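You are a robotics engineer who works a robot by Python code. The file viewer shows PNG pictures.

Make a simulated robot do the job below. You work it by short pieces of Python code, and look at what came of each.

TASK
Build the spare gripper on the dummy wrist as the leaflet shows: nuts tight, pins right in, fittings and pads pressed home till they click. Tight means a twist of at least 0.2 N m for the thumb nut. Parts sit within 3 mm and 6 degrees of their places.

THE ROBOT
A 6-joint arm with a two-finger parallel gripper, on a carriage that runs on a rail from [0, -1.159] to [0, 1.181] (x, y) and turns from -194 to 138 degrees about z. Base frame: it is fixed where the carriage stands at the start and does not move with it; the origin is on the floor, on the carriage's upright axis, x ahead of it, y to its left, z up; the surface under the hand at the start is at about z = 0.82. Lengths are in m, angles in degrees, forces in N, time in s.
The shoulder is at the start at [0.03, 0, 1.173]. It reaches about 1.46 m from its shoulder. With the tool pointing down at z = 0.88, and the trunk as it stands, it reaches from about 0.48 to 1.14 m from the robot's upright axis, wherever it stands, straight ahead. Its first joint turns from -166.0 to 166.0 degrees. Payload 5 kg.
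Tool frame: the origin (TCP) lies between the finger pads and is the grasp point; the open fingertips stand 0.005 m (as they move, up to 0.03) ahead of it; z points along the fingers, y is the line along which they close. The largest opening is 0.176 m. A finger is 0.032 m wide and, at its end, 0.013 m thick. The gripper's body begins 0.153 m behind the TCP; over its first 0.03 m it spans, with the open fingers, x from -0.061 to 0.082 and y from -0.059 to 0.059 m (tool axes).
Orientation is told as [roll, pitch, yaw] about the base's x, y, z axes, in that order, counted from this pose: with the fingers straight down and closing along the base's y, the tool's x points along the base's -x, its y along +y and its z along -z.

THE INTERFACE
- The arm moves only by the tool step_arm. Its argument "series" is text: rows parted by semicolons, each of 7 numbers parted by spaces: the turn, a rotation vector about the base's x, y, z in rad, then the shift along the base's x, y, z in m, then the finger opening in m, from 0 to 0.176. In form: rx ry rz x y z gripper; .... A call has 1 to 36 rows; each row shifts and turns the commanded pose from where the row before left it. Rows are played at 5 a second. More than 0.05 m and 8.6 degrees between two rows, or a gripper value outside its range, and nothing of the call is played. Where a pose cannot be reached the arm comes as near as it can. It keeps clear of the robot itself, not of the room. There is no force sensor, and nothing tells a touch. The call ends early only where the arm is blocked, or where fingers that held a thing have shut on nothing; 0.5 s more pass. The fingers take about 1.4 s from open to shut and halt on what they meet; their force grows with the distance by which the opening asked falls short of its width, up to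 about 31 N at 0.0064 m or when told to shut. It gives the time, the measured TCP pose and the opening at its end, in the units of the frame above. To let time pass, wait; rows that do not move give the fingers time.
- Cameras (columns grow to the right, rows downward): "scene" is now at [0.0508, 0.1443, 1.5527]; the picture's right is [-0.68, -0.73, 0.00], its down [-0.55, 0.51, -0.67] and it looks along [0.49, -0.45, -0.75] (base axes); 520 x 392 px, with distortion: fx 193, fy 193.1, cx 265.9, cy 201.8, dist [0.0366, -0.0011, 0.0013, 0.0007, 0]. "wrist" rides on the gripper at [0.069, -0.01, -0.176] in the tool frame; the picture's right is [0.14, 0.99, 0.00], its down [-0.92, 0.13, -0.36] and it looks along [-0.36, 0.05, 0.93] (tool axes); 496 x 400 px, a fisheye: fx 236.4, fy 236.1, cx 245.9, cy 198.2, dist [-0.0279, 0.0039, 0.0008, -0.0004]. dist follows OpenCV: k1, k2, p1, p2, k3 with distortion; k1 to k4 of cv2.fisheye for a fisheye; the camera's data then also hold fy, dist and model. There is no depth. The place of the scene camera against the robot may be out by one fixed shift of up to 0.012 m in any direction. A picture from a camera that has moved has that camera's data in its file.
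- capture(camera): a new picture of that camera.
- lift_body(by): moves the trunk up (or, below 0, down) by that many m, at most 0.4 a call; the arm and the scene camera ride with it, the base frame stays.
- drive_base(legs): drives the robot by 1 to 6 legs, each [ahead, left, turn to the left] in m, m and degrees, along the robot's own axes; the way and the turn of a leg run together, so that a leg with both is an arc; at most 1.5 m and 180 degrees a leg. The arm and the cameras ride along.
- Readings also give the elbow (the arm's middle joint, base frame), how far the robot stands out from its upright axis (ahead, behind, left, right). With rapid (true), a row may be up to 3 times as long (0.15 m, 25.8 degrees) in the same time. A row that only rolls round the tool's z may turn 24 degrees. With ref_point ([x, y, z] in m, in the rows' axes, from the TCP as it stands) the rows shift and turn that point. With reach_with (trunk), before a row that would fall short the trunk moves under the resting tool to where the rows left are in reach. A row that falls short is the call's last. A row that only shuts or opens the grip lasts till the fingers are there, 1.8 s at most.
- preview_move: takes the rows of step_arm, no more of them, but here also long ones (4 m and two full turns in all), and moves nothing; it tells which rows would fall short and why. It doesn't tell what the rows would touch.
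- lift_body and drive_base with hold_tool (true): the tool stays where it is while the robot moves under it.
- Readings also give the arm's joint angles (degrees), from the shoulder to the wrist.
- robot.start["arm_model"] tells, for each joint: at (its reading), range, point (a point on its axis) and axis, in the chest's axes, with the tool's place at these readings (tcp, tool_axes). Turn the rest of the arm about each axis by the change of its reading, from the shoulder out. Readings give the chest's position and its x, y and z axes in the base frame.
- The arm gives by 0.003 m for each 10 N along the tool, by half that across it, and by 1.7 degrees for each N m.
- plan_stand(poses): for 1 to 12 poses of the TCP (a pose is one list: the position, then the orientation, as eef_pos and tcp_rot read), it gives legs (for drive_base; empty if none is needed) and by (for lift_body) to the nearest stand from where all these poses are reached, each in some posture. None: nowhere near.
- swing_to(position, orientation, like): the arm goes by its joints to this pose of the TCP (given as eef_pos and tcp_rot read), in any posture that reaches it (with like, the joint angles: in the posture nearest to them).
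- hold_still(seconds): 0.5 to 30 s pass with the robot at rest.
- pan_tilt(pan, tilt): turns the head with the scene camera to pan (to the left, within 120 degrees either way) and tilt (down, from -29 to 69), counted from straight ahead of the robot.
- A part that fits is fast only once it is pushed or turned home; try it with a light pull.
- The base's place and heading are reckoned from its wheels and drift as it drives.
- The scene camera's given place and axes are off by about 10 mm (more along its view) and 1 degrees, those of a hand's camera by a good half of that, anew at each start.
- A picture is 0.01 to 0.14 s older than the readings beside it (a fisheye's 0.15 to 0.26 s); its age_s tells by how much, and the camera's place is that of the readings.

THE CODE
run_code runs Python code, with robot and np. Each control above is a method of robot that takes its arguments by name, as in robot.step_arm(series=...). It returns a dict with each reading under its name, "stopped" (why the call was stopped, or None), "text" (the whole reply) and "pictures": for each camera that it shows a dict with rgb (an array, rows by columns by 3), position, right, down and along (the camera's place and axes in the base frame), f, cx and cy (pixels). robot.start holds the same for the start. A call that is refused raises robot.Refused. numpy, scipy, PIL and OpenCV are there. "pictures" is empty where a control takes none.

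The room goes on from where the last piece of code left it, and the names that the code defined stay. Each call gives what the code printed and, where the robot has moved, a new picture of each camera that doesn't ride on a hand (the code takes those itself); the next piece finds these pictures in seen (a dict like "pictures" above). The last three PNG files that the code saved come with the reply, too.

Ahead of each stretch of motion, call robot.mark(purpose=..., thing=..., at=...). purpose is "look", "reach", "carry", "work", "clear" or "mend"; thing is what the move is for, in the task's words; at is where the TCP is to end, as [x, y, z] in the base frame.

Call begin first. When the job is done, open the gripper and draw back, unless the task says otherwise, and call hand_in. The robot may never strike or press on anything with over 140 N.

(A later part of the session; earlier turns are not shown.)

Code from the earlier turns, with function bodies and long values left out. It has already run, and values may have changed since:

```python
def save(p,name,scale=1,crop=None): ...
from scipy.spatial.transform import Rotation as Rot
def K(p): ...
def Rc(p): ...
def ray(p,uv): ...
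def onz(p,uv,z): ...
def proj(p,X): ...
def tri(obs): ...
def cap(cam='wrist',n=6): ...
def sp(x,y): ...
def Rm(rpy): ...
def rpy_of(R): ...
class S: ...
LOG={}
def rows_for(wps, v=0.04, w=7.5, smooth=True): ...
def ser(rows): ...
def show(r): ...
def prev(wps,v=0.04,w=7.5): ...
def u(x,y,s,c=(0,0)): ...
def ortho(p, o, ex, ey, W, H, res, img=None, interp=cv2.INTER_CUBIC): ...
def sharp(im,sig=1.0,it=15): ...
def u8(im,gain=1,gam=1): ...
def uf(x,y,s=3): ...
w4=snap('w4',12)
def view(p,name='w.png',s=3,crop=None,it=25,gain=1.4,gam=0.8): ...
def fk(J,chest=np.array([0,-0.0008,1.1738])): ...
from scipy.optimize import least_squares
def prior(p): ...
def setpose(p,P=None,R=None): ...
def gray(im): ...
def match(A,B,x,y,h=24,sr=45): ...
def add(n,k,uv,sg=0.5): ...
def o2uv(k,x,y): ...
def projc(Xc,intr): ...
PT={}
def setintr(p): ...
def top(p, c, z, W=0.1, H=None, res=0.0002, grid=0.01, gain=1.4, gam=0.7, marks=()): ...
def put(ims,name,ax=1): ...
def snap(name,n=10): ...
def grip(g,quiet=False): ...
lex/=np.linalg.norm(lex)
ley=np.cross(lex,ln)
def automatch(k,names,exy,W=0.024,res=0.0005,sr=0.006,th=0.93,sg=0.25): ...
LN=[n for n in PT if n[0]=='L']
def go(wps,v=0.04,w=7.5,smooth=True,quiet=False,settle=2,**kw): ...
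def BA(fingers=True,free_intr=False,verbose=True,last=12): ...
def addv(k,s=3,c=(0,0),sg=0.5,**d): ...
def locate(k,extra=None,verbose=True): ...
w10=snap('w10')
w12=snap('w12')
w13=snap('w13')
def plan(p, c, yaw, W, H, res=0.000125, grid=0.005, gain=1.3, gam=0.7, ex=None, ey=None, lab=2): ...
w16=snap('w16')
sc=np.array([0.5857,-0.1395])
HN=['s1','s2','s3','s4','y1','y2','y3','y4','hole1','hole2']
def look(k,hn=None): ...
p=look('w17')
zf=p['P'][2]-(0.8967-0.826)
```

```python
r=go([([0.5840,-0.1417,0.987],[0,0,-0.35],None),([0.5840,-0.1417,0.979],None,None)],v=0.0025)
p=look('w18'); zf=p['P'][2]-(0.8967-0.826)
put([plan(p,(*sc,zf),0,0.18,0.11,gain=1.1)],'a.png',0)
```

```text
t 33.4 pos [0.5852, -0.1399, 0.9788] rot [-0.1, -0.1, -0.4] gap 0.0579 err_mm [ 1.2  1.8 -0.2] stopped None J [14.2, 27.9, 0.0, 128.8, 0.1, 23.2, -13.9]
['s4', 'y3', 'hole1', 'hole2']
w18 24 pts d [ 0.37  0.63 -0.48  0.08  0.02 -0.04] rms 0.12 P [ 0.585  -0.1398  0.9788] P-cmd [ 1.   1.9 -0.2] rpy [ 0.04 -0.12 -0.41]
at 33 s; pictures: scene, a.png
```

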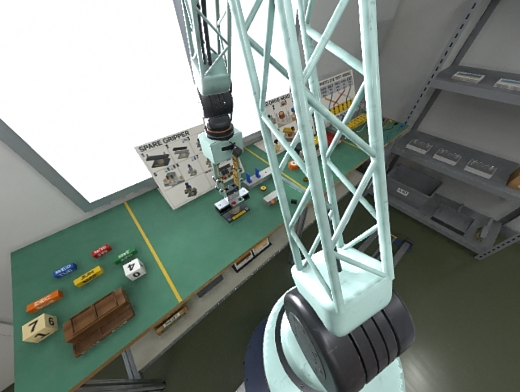

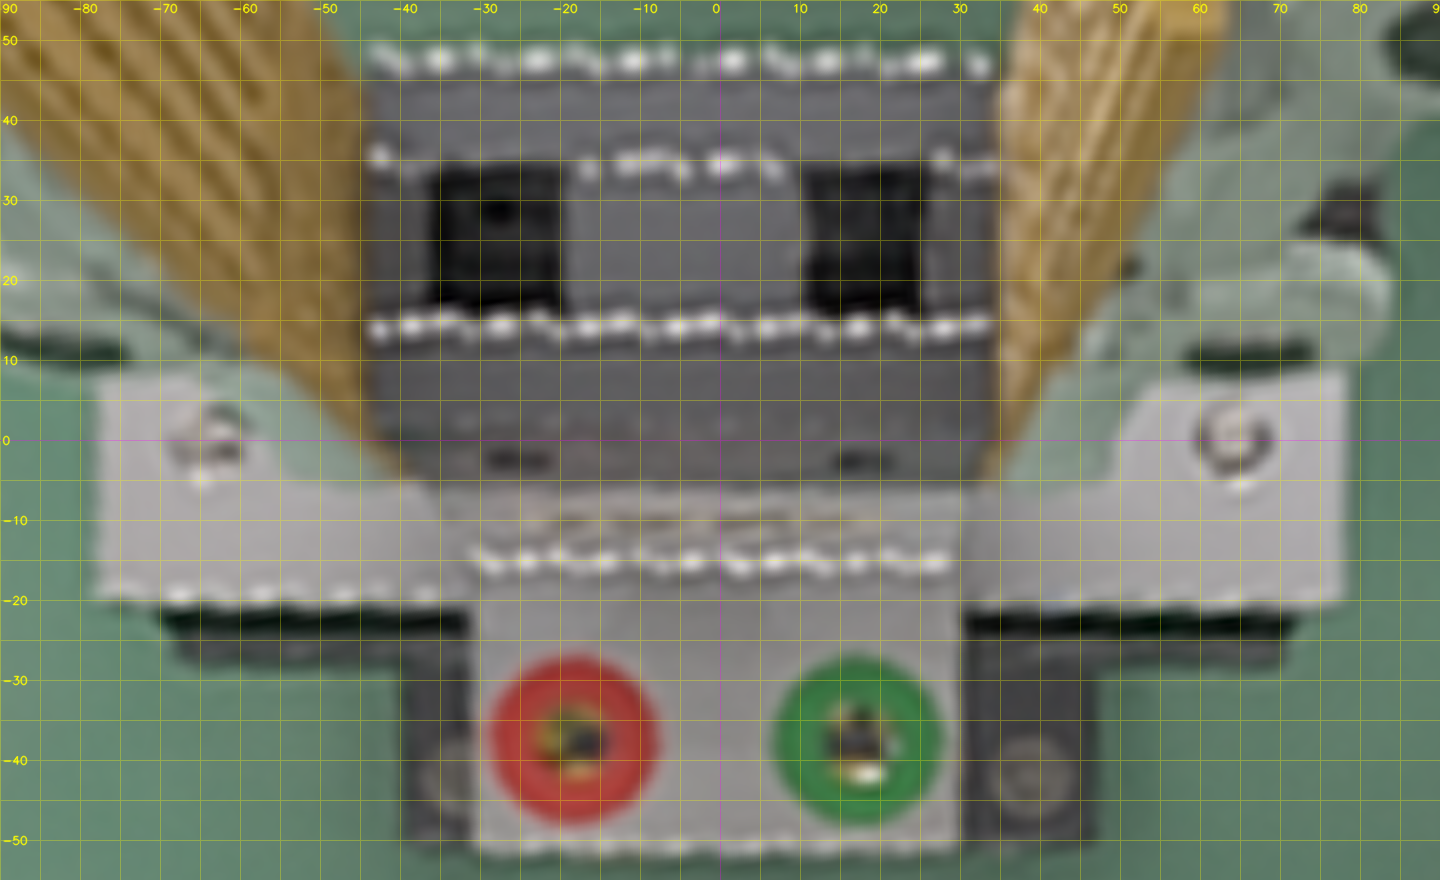

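```python
r=go([([0.5840,-0.1417,0.9605],None,None)],v=0.006)
p=look('w19')
def toolplan(p,c,ex,ey,W,H,**k): return plan(p,p['P']+p['R']@np.array(c,float),0,W,H,ex=p['R']@np.array(ex,float),ey=p['R']@np.array(ey,float),**k)
put([toolplan(w10,[0.016,0,-0.02],[0,1,0],[0,0,1],0.16,0.13,gain=1.1)],'a.png')
view(p)
```

```text
t 34.9 pos [0.5858, -0.14, 0.966] rot [0.0, -0.2, -0.2] gap 0.0579 err_mm [1.8 1.7 5.5] stopped None J [14.2, 29.1, 0.0, 129.1, 0.2, 21.6, -14.1]
['s4', 'y3', 'hole1', 'hole2']
w19 24 pts d [ 0.13  0.68 -0.66  0.07  0.03  0.  ] rms 0.13 P [ 0.5852 -0.1397  0.9662] P-cmd [1.2 2.  5.7] rpy [ 0.07 -0.19 -0.24]
at 35 s; pictures: scene, a.png, w.png
```

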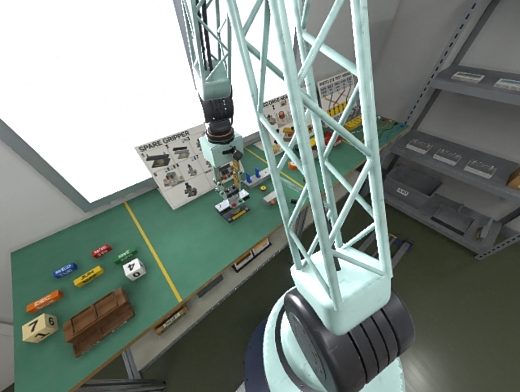

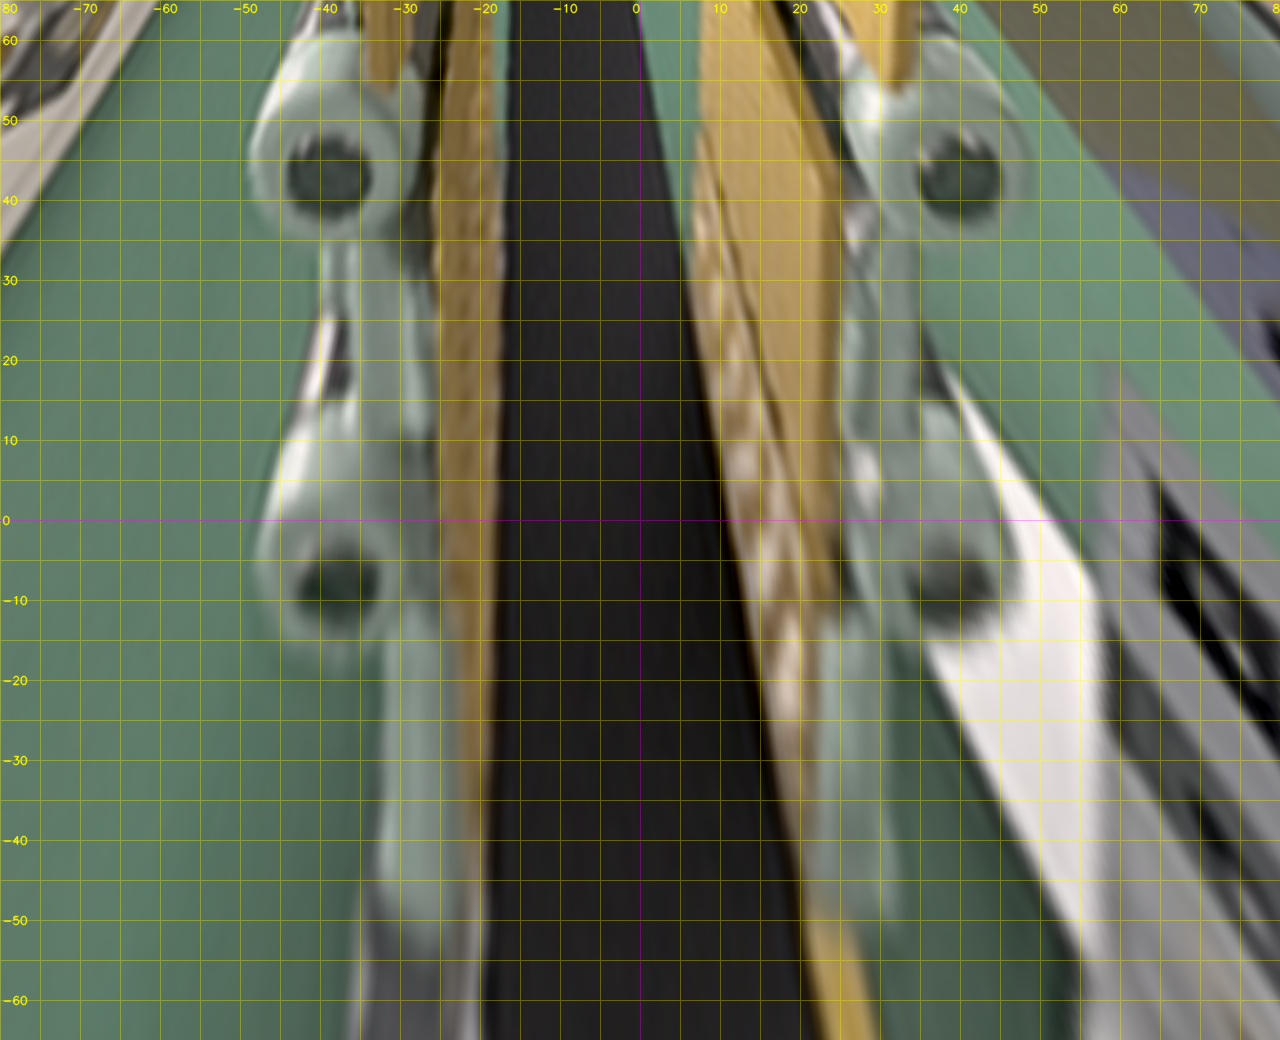

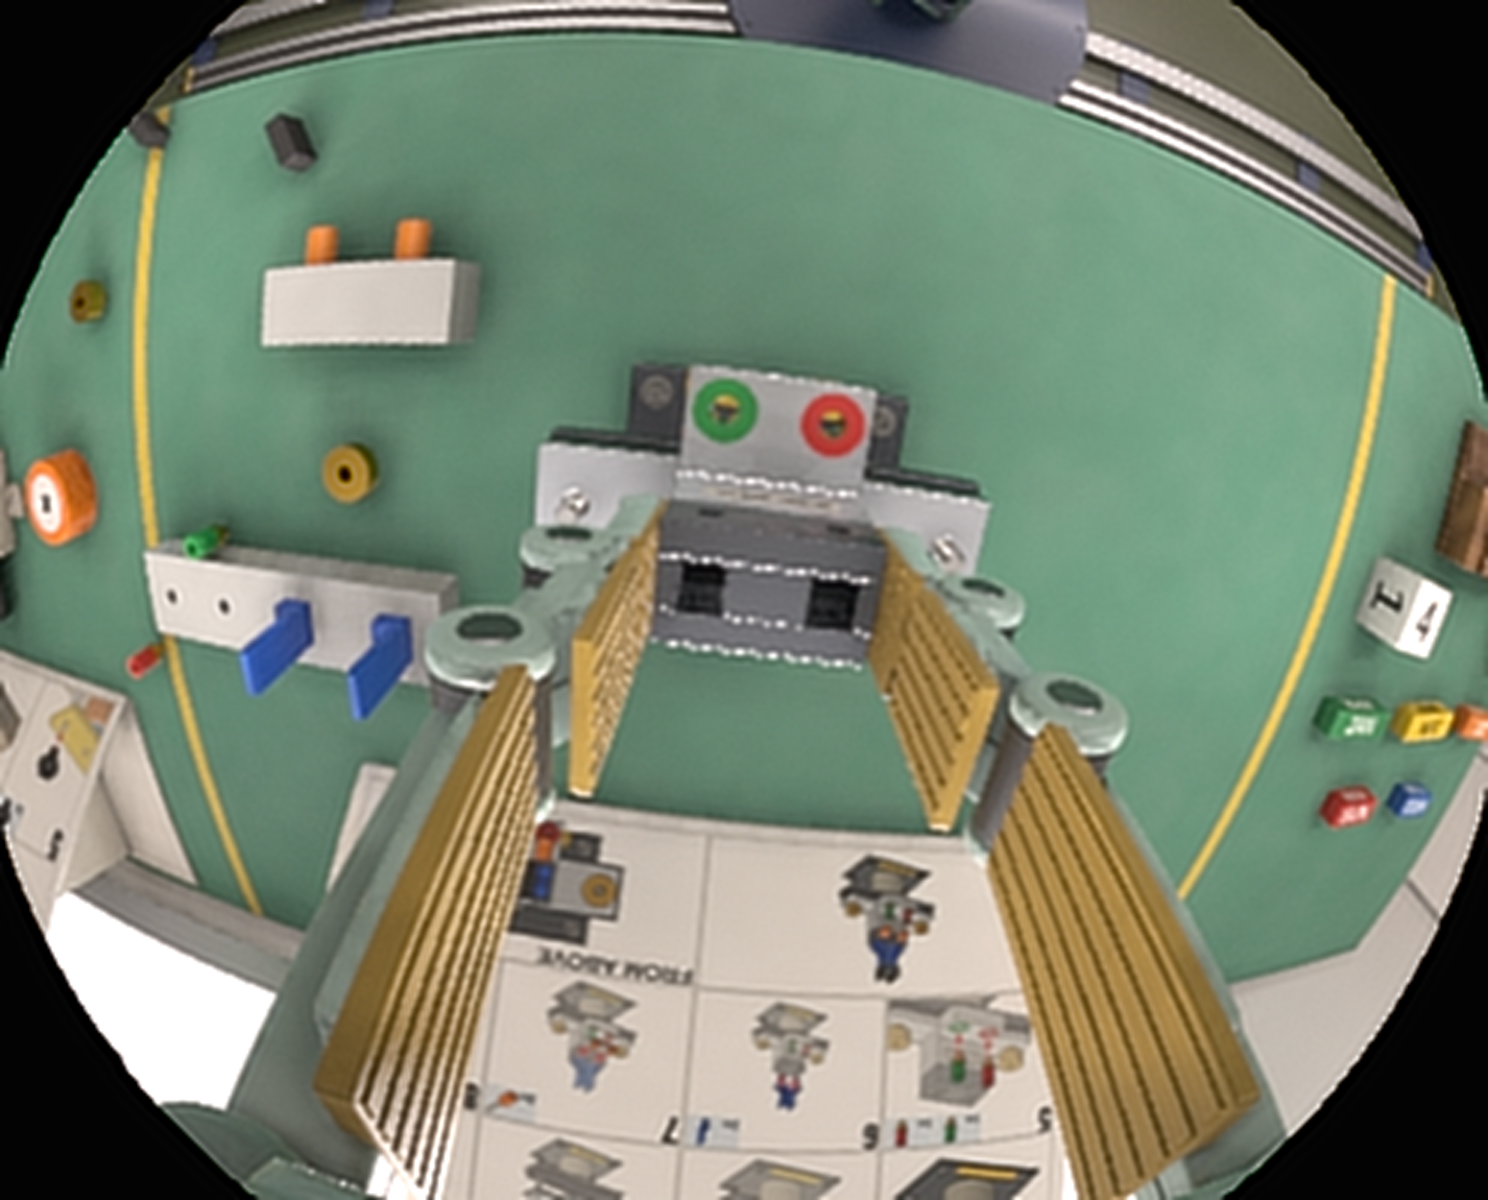

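```python
def flow(segs,**kw):
    # segs: list of (mark kwargs or None, waypoints, go kwargs)
    for m,w_,k in segs:
        if m: robot.mark(**m)
        r=go(w_,**k)
        if r['stopped']: break
    return r
robot.mark(purpose='clear',thing='gripper body',at=[0.585,-0.142,1.005])
go([([0.5845,-0.1410,0.965],None,0.072),([0.5845,-0.1410,0.966],None,0.072)],settle=1,quiet=True)
go([([0.585,-0.143,1.005],None,None)],v=0.025,settle=0,quiet=True)
robot.mark(purpose='reach',thing='thumb nut',at=[0.5988,-0.3334,0.852])
r=go([([0.595,-0.27,1.0],[0,0,65],0.05),([0.598,-0.334,0.955],[0,0,123],0.044),([0.598,-0.334,0.885],None,None)],v=0.025,w=8.4)
p=look('w20'); view(p)
put([plan(p,PT['nut1'],0,0.06,0.06,res=0.0001,gain=1.1)],'a.png')
```

```text
t 41.0 pos [0.5983, -0.3338, 0.8849] rot [-0.3, 0.1, 123.0] gap 0.0443 err_mm [ 0.3  0.2 -0.1] stopped None J [30.5, 39.8, 0.0, 119.7, 0.7, 20.2, -154.2]
['hole1', 'hole2']
w20 10 pts d [-0.24  0.43 -0.11 -0.04  0.03  0.18] rms 0.17 P [ 0.5983 -0.3333  0.8854] P-cmd [0.3 0.7 0.4] rpy [ -0.3    0.12 123.22]
at 41 s; pictures: scene, w.png, a.png
```

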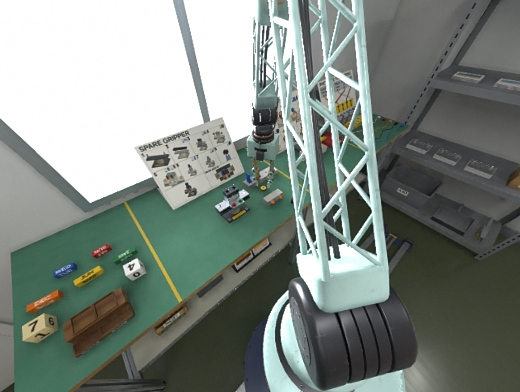

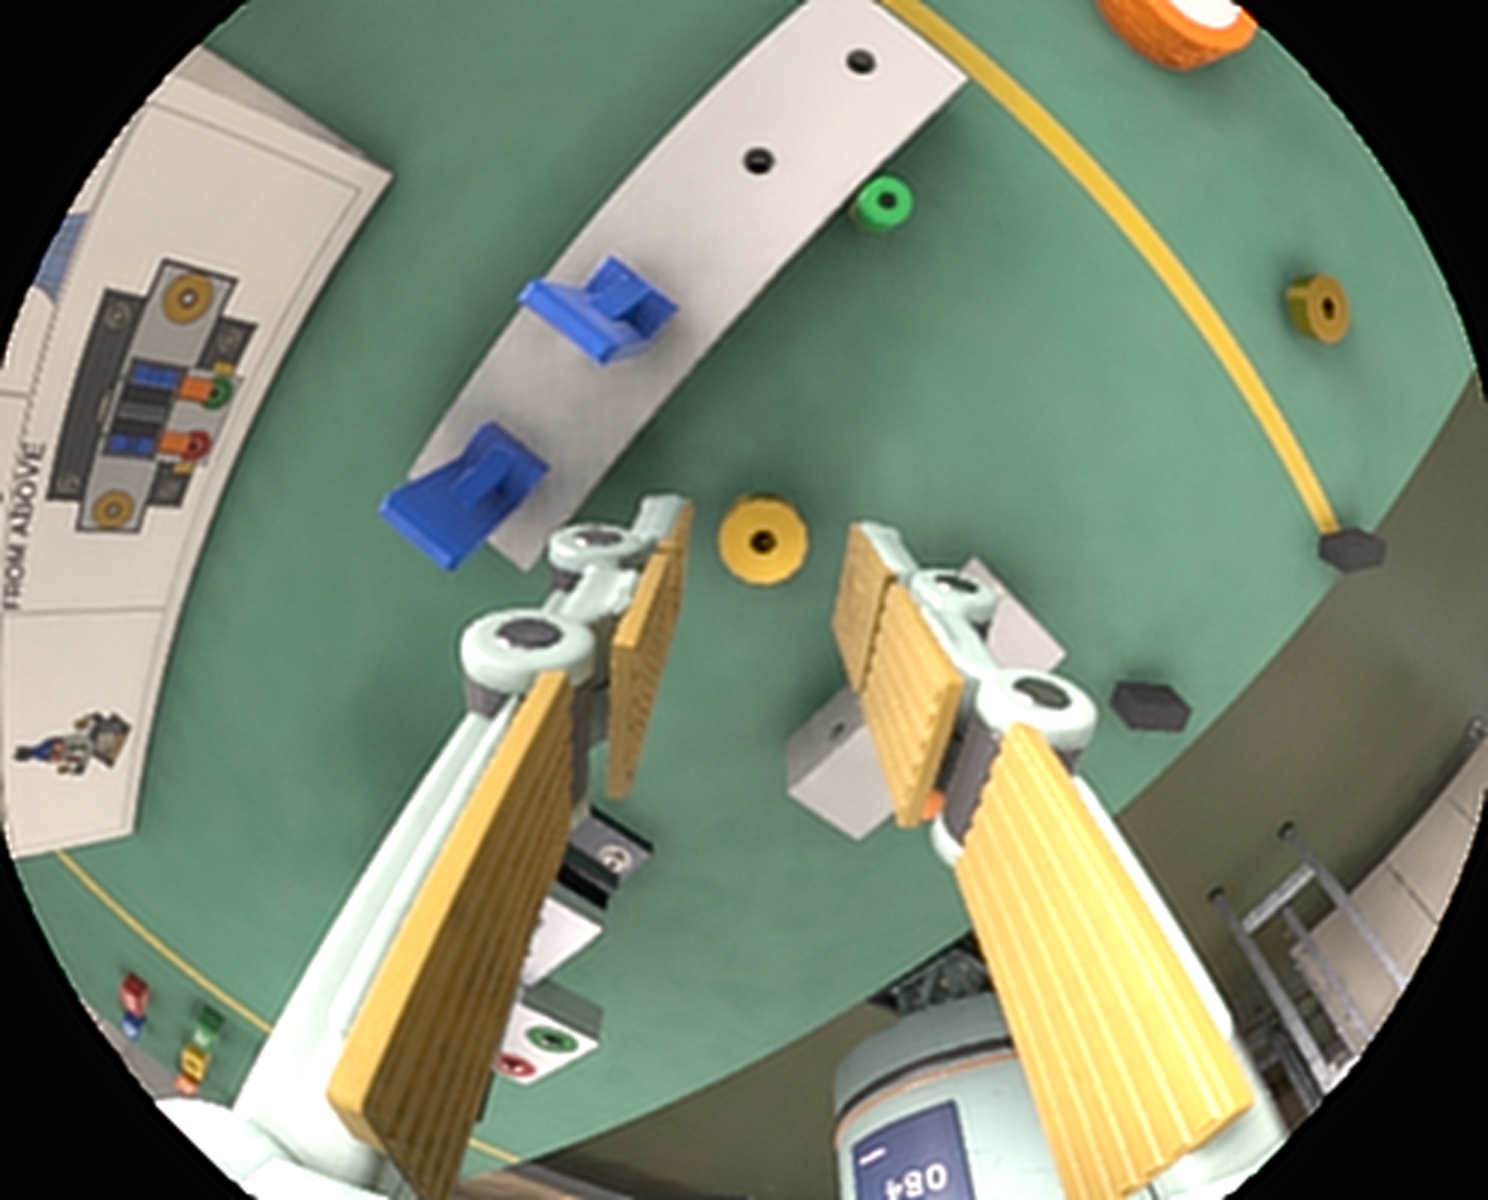

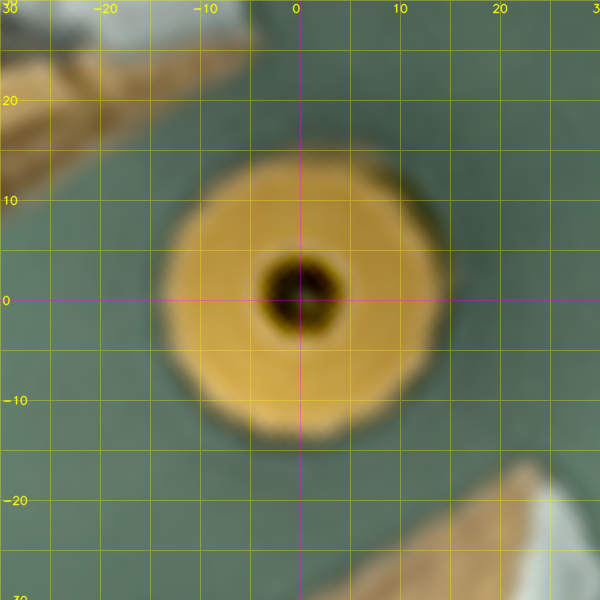

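```python
addv('w20',3,nut1=(763,541),nut2=(1328,308),k1=(788,792),k4=(858,840))
r=go([([0.5987,-0.3342,0.852],None,0.042)],v=0.015)
p=look('w21')
put([plan(p,PT['nut1'],0,0.07,0.07,res=0.0001,gain=1.1)],'a.png')
```

```text
t 42.4 pos [0.5994, -0.3334, 0.8534] rot [-0.2, 0.0, 123.0] gap 0.0414 err_mm [0.7 0.8 1.4] stopped None J [30.4, 42.6, 0.0, 119.8, 0.7, 17.6, -154.2]
['hole2']
w21 5 pts d [ 0.59  0.09 -1.37 -0.07  0.1   0.14] rms 0.22 P [ 0.5993 -0.3329  0.8523] P-cmd [0.6 1.3 0.3] rpy [ -0.08  -0.04 123.21]
at 42 s; pictures: scene, a.png
```

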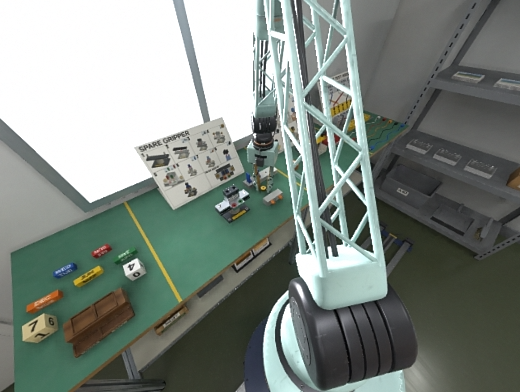

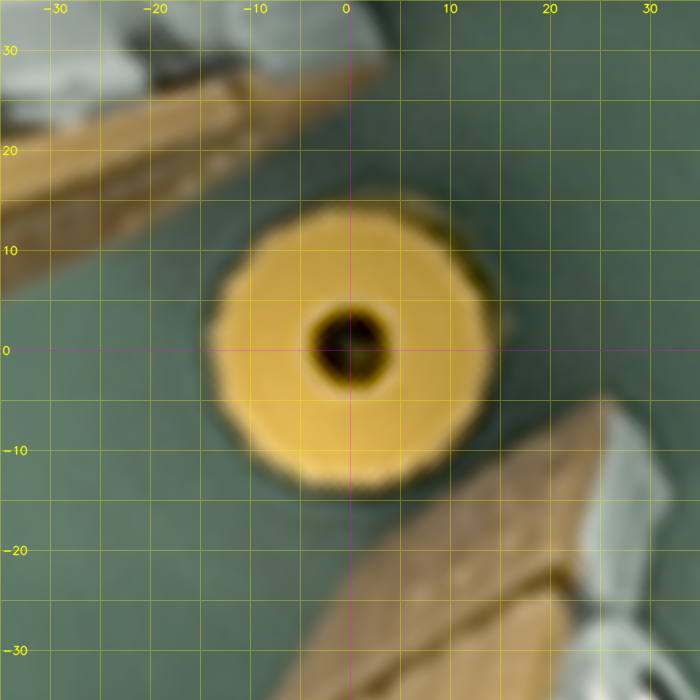

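```python
grip(0.016)
robot.mark(purpose='carry',thing='thumb nut',at=[0.5857,-0.2035,0.935])
r=go([([0.5987,-0.3342,0.89],None,None),([0.596,-0.31,0.945],[0,0,122],None),([0.5853,-0.2045,0.958],[0,0,120],None),([0.5853,-0.2045,0.949],None,None)],v=0.022)
p=look('w22'); view(p)
from scipy.ndimage import map_coordinates
def circfit(p,c,r,ex=(1,0,0),ey=(0,1,0),angs=None,dr=0.0025,fn=None,sign=1,fixr=False,src='rgbf'):
    ex=np.array(ex,float);ey=np.array(ey,float);c=np.array(c,float)
    im=p[src]; g=fn(im) if fn else gray(im)
    A=np.radians(np.arange(0,360,6) if angs is None else np.array(angs))
    for it in range(3):
        rs=r+np.arange(-dr,dr,0.00005); D=np.cos(A)[:,None]*ex+np.sin(A)[:,None]*ey
        X=c+rs[None,:,None]*D[:,None,:]; uv=proj(p,X.reshape(-1,3))
        v=map_coordinates(g,[uv[:,1],uv[:,0]],order=3).reshape(len(A),-1)
        d=np.gradient(v,axis=1); d=np.abs(d) if sign==0 else -sign*d
        re=rs[d.argmax(1)]
        s=least_squares(lambda x:(x[0]*np.cos(A)+x[1]*np.sin(A)+(0 if fixr else x[2]))-(re-r)*1000,np.zeros(3),loss='cauchy',f_scale=0.25)
        c=c+(s.x[0]*ex+s.x[1]*ey)/1000; r+=s.x[2]/1000
    return c,r,np.median(np.abs(s.fun)).round(2)
zt=p['P'][2]-(0.8523-0.8346)
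nc=np.r_[p['P'][:2],zt]
f1=circfit(p,nc,0.0042,sign=-1,dr=0.002);f2=circfit(p,f1[0],0.014,fn=lambda i:i[...,0]-i[...,2],angs=np.arange(60,181,4),fixr=True);print(f1,f2)
put([plan(p,(0.5857,-0.2035,zt),0,0.07,0.07,res=0.0001,gain=1.1),plan(p,(0.5857,-0.2035,0.8955),0,0.07,0.07,res=0.0001,gain=1.1)],'a.png')
```

```text
t 43.2 pos [0.5995, -0.3334, 0.8532] rot [-0.2, 0.0, 123.0] gap 0.0267 err_mm [0.8 0.8 1.2] stopped None J [30.5, 42.6, 0.0, 119.8, 0.7, 17.6, -154.3]
t 45.9 pos [0.5845, -0.2048, 0.9495] rot [0.1, 0.0, 120.2] gap 0.0267 err_mm [-0.8 -0.3  0.5] stopped None J [20.1, 31.4, 0.0, 127.0, -0.3, 21.6, -140.0]
[]
w22 10 pts d [ 0.19 -0.01 -0.48 -0.1   0.06  0.  ] rms 0.11 P [ 0.5851 -0.2045  0.9496] P-cmd [-0.2  0.   0.6] rpy [  0.2    0.09 120.16]
(array([ 0.5844, -0.2034,  0.9319]), np.float64(0.002950007575098738), np.float64(0.18)) (array([ 0.5849, -0.2054,  0.9319]), np.float64(0.014), np.float64(0.1))
at 46 s; pictures: scene, w.png, a.png
```

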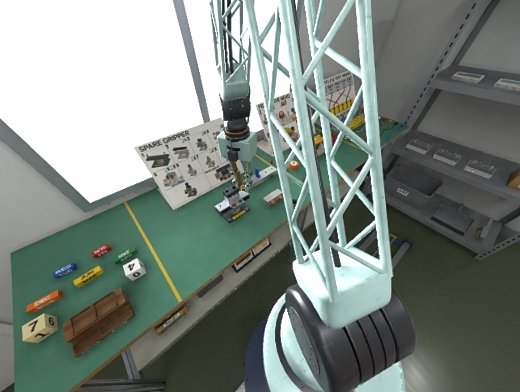

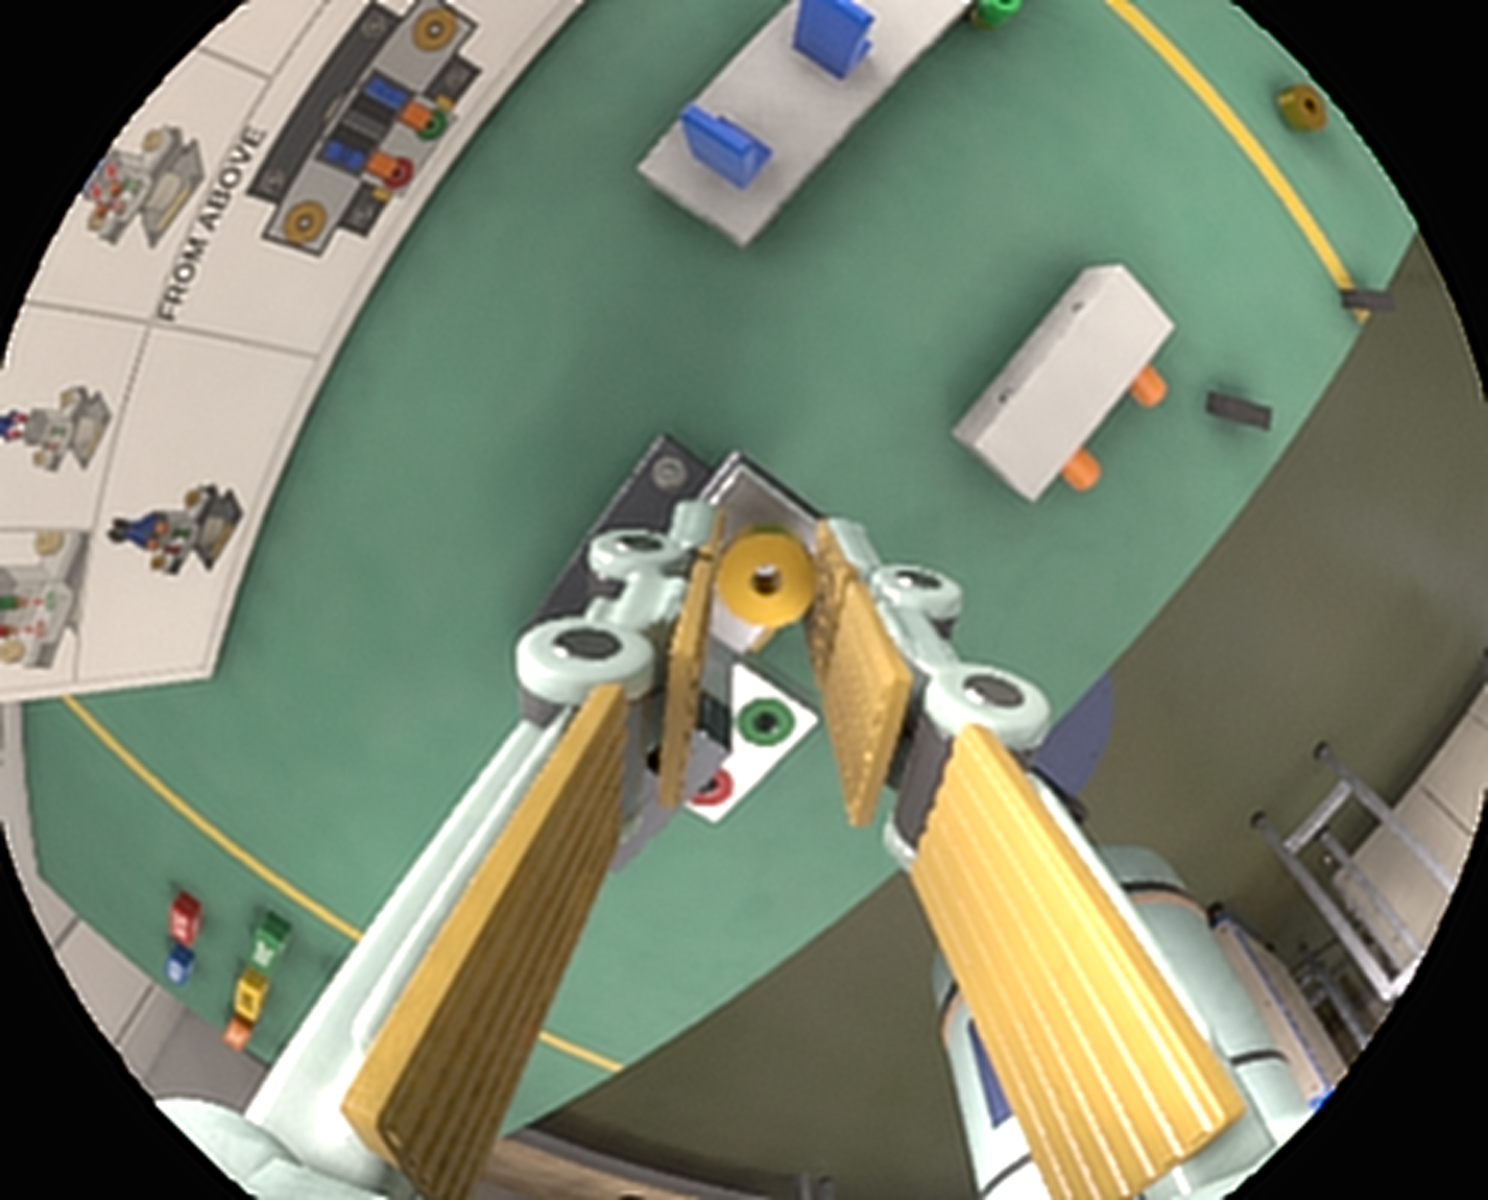

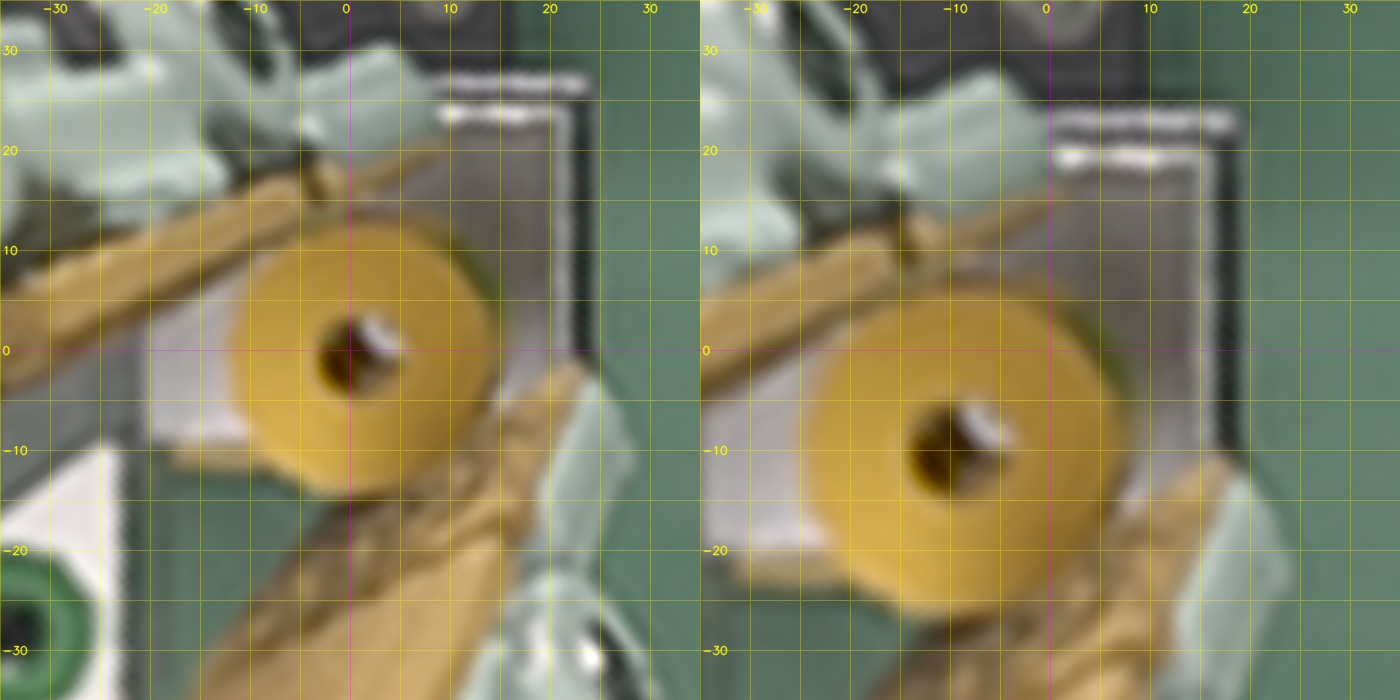

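```python
r=go([([0.5860,-0.2036,0.947],None,None),([0.5860,-0.2036,0.939],None,None)],v=0.0025)
p=look('w23')
def nutview(p,c,name='a.png'):
    zt=p['P'][2]-(0.8523-0.8346)
    put([plan(p,(*c,zt),0,0.07,0.07,res=0.0001,gain=1.1),plan(p,(*c,0.8955),0,0.07,0.07,res=0.0001,gain=1.1)],name)
nutview(p,(0.5857,-0.2035))
```

```text
t 47.6 pos [0.5843, -0.2023, 0.9397] rot [0.1, 0.0, 120.2] gap 0.0267 err_mm [-1.7  1.3  0.7] stopped None J [20.0, 32.3, 0.0, 127.3, -0.4, 20.4, -139.8]
[]
w23 8 pts d [ 0.09 -0.21 -0.58 -0.06  0.06 -0.06] rms 0.08 P [ 0.5852 -0.2033  0.9395] P-cmd [-0.8  0.3  0.5] rpy [  0.2    0.03 120.14]
at 48 s; pictures: scene, a.png
```

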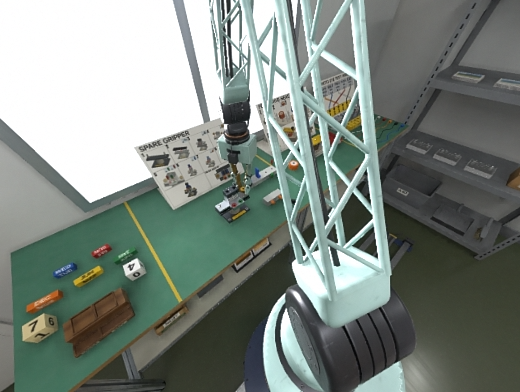

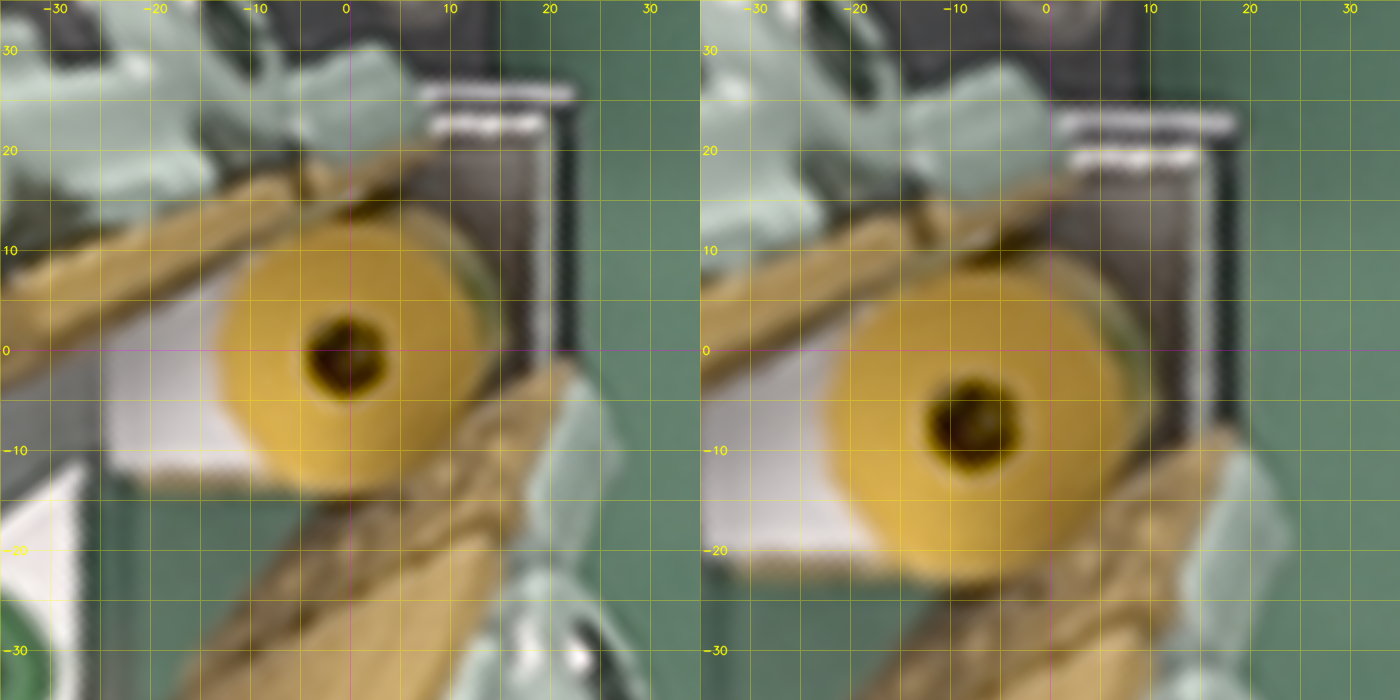

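```python
def feel():
    # best pose estimate from the three readings, no motion
    q=robot.capture(camera='wrist')['pictures']['wrist']; q=dict(q); q['tcp']=np.array(S.last['eef_pos']);q['rpy']=np.array(S.last['tcp_rot']);q['J']=S.last['joint angles']
    P,R=prior(q); e=(P-S.pos)*1000; a=np.degrees(Rot.from_matrix(R@S.R.T).as_rotvec())
    print('  P',P,'err',e.round(1),'rot err',a.round(2),'gap',S.last['finger_gap']); return P,e,a
r=go([([0.5860,-0.2036,0.9335],None,None)],v=0.003)
p=look('w24'); nutview(p,(0.5857,-0.2035))
```

```text
t 48.5 pos [0.5854, -0.2029, 0.9349] rot [0.3, 0.0, 120.1] gap 0.0267 err_mm [-0.6  0.7  1.4] stopped None J [19.9, 32.8, 0.0, 127.3, -0.7, 20.1, -139.4]
[]
w24 8 pts d [-0.07  0.19 -0.38 -0.01  0.05  0.03] rms 0.06 P [ 0.5849 -0.2035  0.9348] P-cmd [-1.1  0.1  1.3] rpy [  0.36  -0.02 120.15]
at 49 s; pictures: scene, a.png
```

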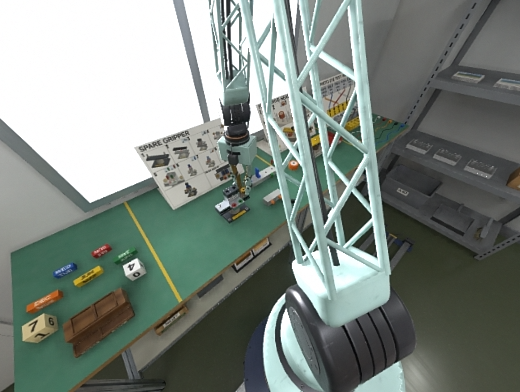

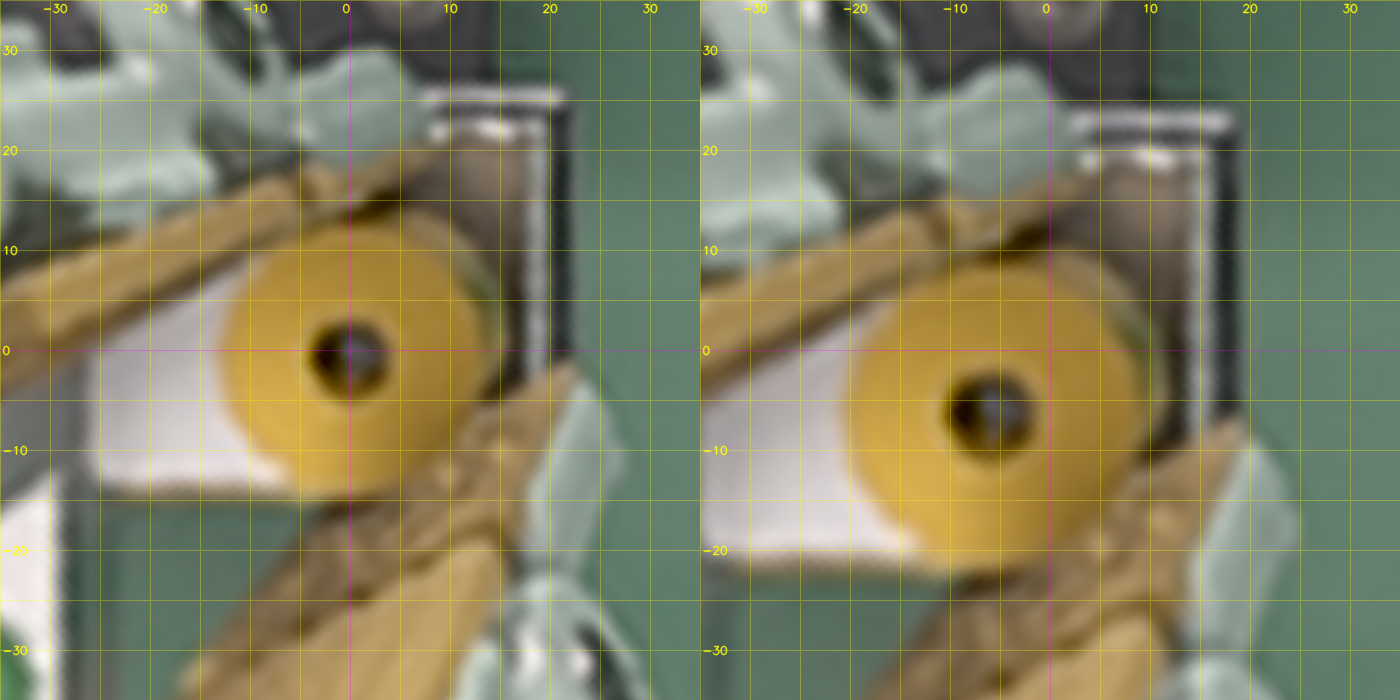

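```python
r=go([([0.5860,-0.2036,0.9305],None,None)],v=0.003,settle=1); feel()
robot.mark(purpose='work',thing='thumb nut',at=[0.5857,-0.2035,0.931])
r=go([([0.5857,-0.2038,0.9305],[0,0,58],None)],w=16); feel()
p=look('w25'); nutview(p,(0.5857,-0.2035)); view(p)
```

```text
t 49.0 pos [0.5854, -0.203, 0.9349] rot [0.3, -0.1, 120.0] gap 0.0267 err_mm [-0.6  0.6  4.4] stopped None J [19.9, 32.9, 0.0, 127.2, -0.7, 20.1, -139.4]
  P [ 0.5852 -0.2038  0.935 ] err [-0.8 -0.2  4.5] rot err [-0.11  0.3   0.08] gap 0.0267
t 50.5 pos [0.5857, -0.2025, 0.9342] rot [0.0, -0.2, 58.0] gap 0.0264 err_mm [0.  1.3 3.7] stopped None J [20.1, 32.9, 0.0, 127.4, 0.1, 19.7, -78.3]
  P [ 0.5854 -0.2031  0.9346] err [-0.3  0.7  4.1] rot err [ 0.06 -0.07  0.08] gap 0.0264
['y3', 'hole1', 'hole2']
w25 17 pts d [-0.21 -0.1  -0.22 -0.11  0.04  0.44] rms 0.12 P [ 0.5852 -0.2032  0.9344] P-cmd [-0.5  0.6  3.9] rpy [-0.05  0.02 58.52]
at 51 s; pictures: scene, a.png, w.png
```

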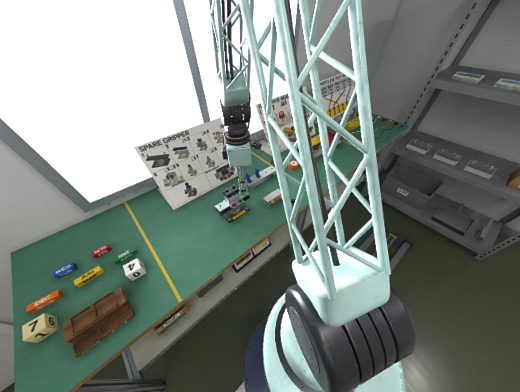

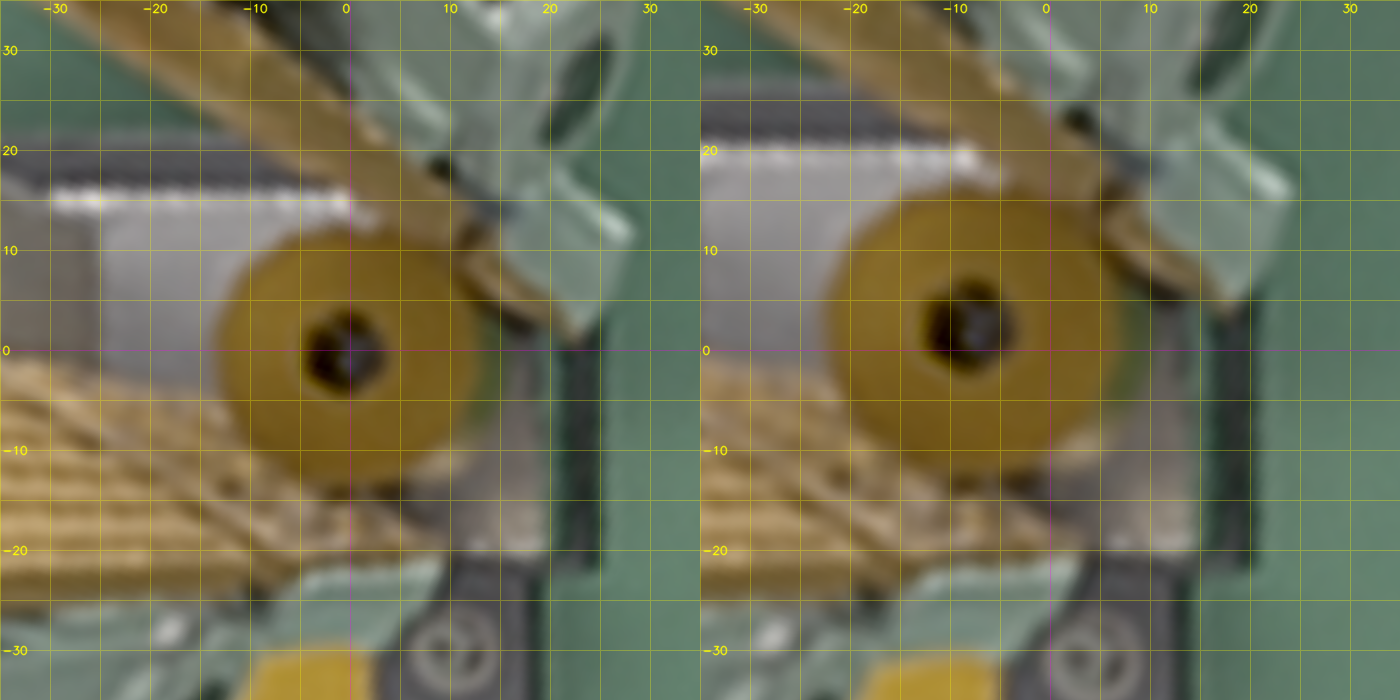

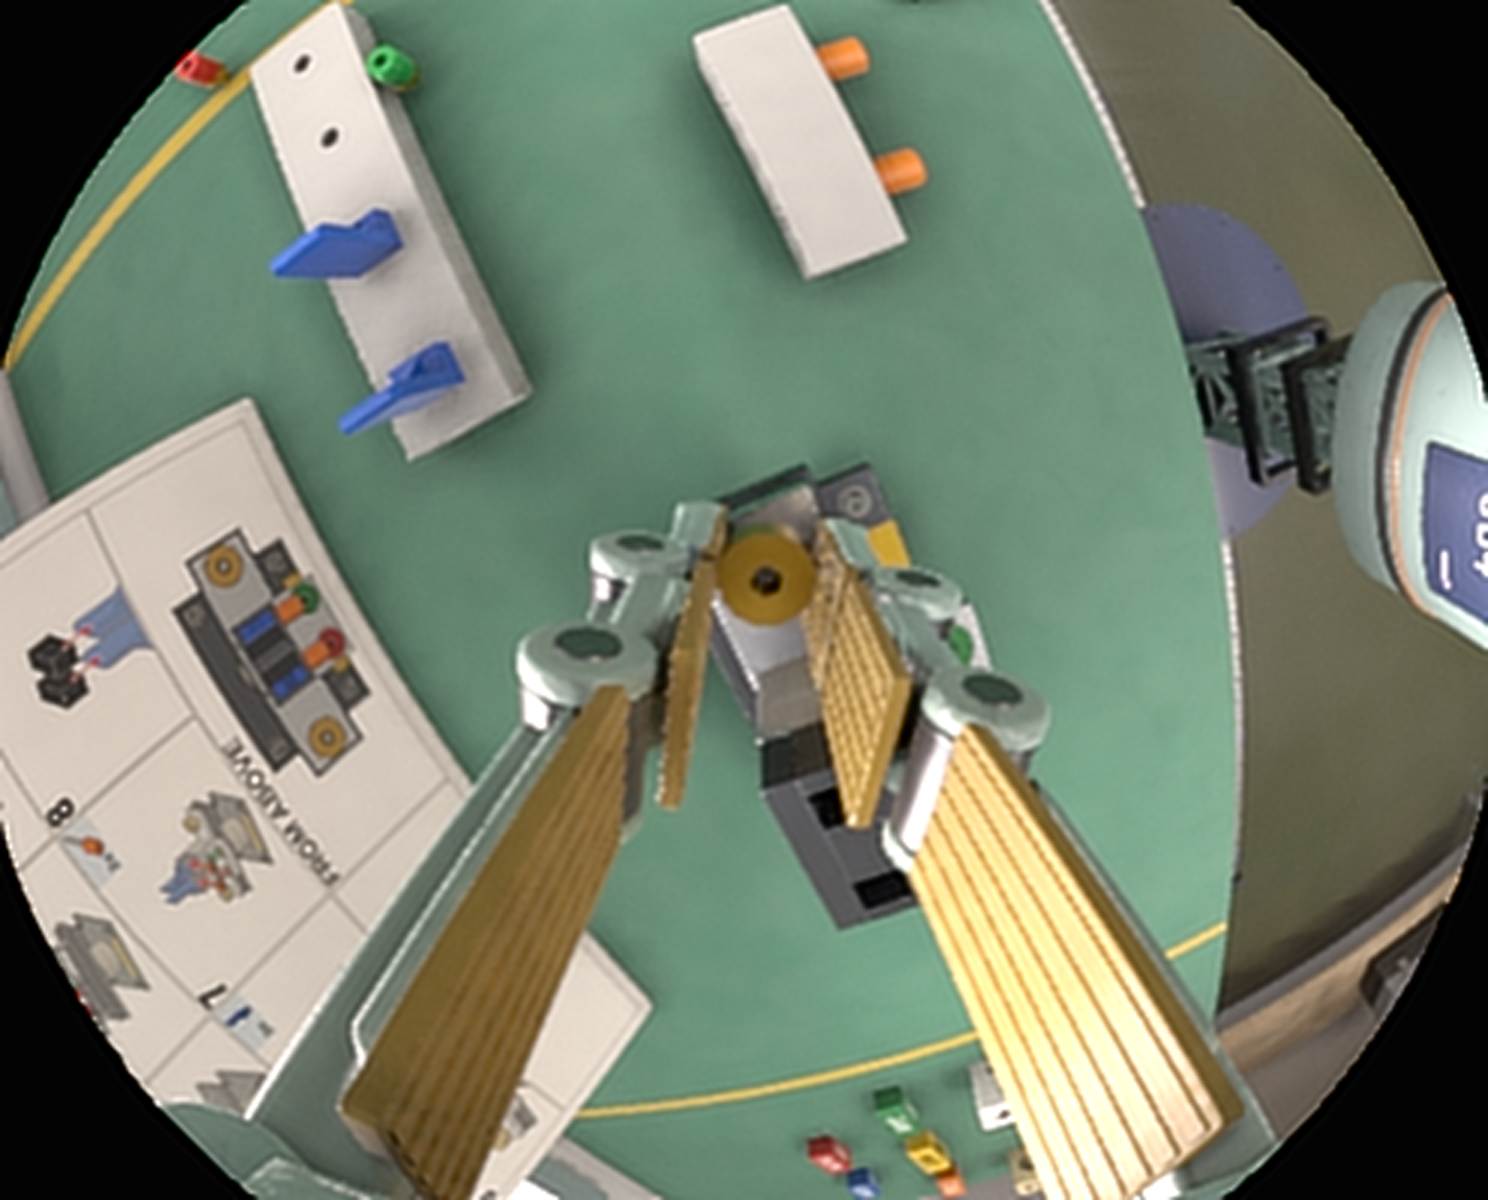

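```python
def play(rows,end,quiet=True):
    r=robot.step_arm(series=ser(rows)); S.pos,S.R,S.g=end; S.last=r
    if r['stopped'] or not quiet: show(r)
    return r
def chain(segs,settle=2,quiet=True):
    # segs: ('g',opening) or (waypoints, v, w); all in one call
    st=(S.pos.copy(),S.R.copy(),S.g); rows=[]
    for s in segs:
        if s[0]=='g': rows.append([0]*6+[s[1]]); S.g=s[1]
        elif s[0]=='wait': rows+=[[0]*6+[S.g]]*s[1]
        else:
            rr,end=rows_for(*s); rows+=rr; S.pos,S.R,S.g=end
    rows+=[[0]*6+[S.g]]*settle
    end=(S.pos,S.R,S.g); S.pos,S.R,S.g=st
    assert len(rows)<=36,len(rows)
    return play(rows,end,quiet)
def stroke(c,z,y0,y1,press=0.001,gc=0.016):
    return chain([('g',0.036),([([c[0],c[1],z],[0,0,y0],None)],0.01,22.5,False),('g',gc),([([c[0],c[1],z-press],[0,0,y1],None)],0.01,17,False)])
def nutz(p,c):
    best=[]
    for z in [0.915]:
        f=circfit(p,(*c,z),0.0043,sign=-1,dr=0.002,fn=lambda i:i[...,0]-i[...,2])
    d=f[0]-p['position']; t=((np.array(c)-p['position'][:2])@d[:2])/(d[:2]@d[:2]); X=p['position']+t*d
    print('  nut top',X,'r',round(f[1],5),f[2]); return X
cR=(0.5854,-0.2036)
nutz(LOG['w24'],cR);nutz(LOG['w25'],cR)
go([([0.5857,-0.2038,0.9335],None,None)],settle=0,quiet=True)
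for i in range(2):
    r=stroke((0.5857,-0.2038),0.9335,123,57); feel(); p=look('n1_%d'%i); nutz(p,cR)
    if r['stopped']: break
nutview(p,cR)
```

```text
nut top [ 0.585  -0.2039  0.9178] r 0.00354 0.1
  nut top [ 0.5853 -0.2036  0.9174] r 0.00366 0.1
  P [ 0.585  -0.2036  0.9342] err [-0.7  0.2  1.7] rot err [-0.16  0.15  0.25] gap 0.0257
['y3', 'hole2']
n1_0 16 pts d [-0.06  0.31 -0.5  -0.05  0.09  0.85] rms 0.14 P [ 0.5849 -0.2033  0.9337] P-cmd [-0.8  0.5  1.2] rpy [ 0.09  0.3  58.1 ]
  nut top [ 0.5849 -0.2034  0.9169] r 0.00373 0.05
  P [ 0.5851 -0.2038  0.9341] err [-0.6  0.   1.6] rot err [-0.27  0.3  -0.04] gap 0.0261
['y3', 'hole1', 'hole2']
n1_1 17 pts d [ 0.04  0.71 -0.47  0.08  0.07  0.82] rms 0.13 P [ 0.5852 -0.203   0.9337] P-cmd [-0.5  0.8  1.2] rpy [ 0.2   0.35 57.78]
  nut top [ 0.5849 -0.2034  0.9173] r 0.00368 0.05
at 58 s; pictures: scene, a.png
```

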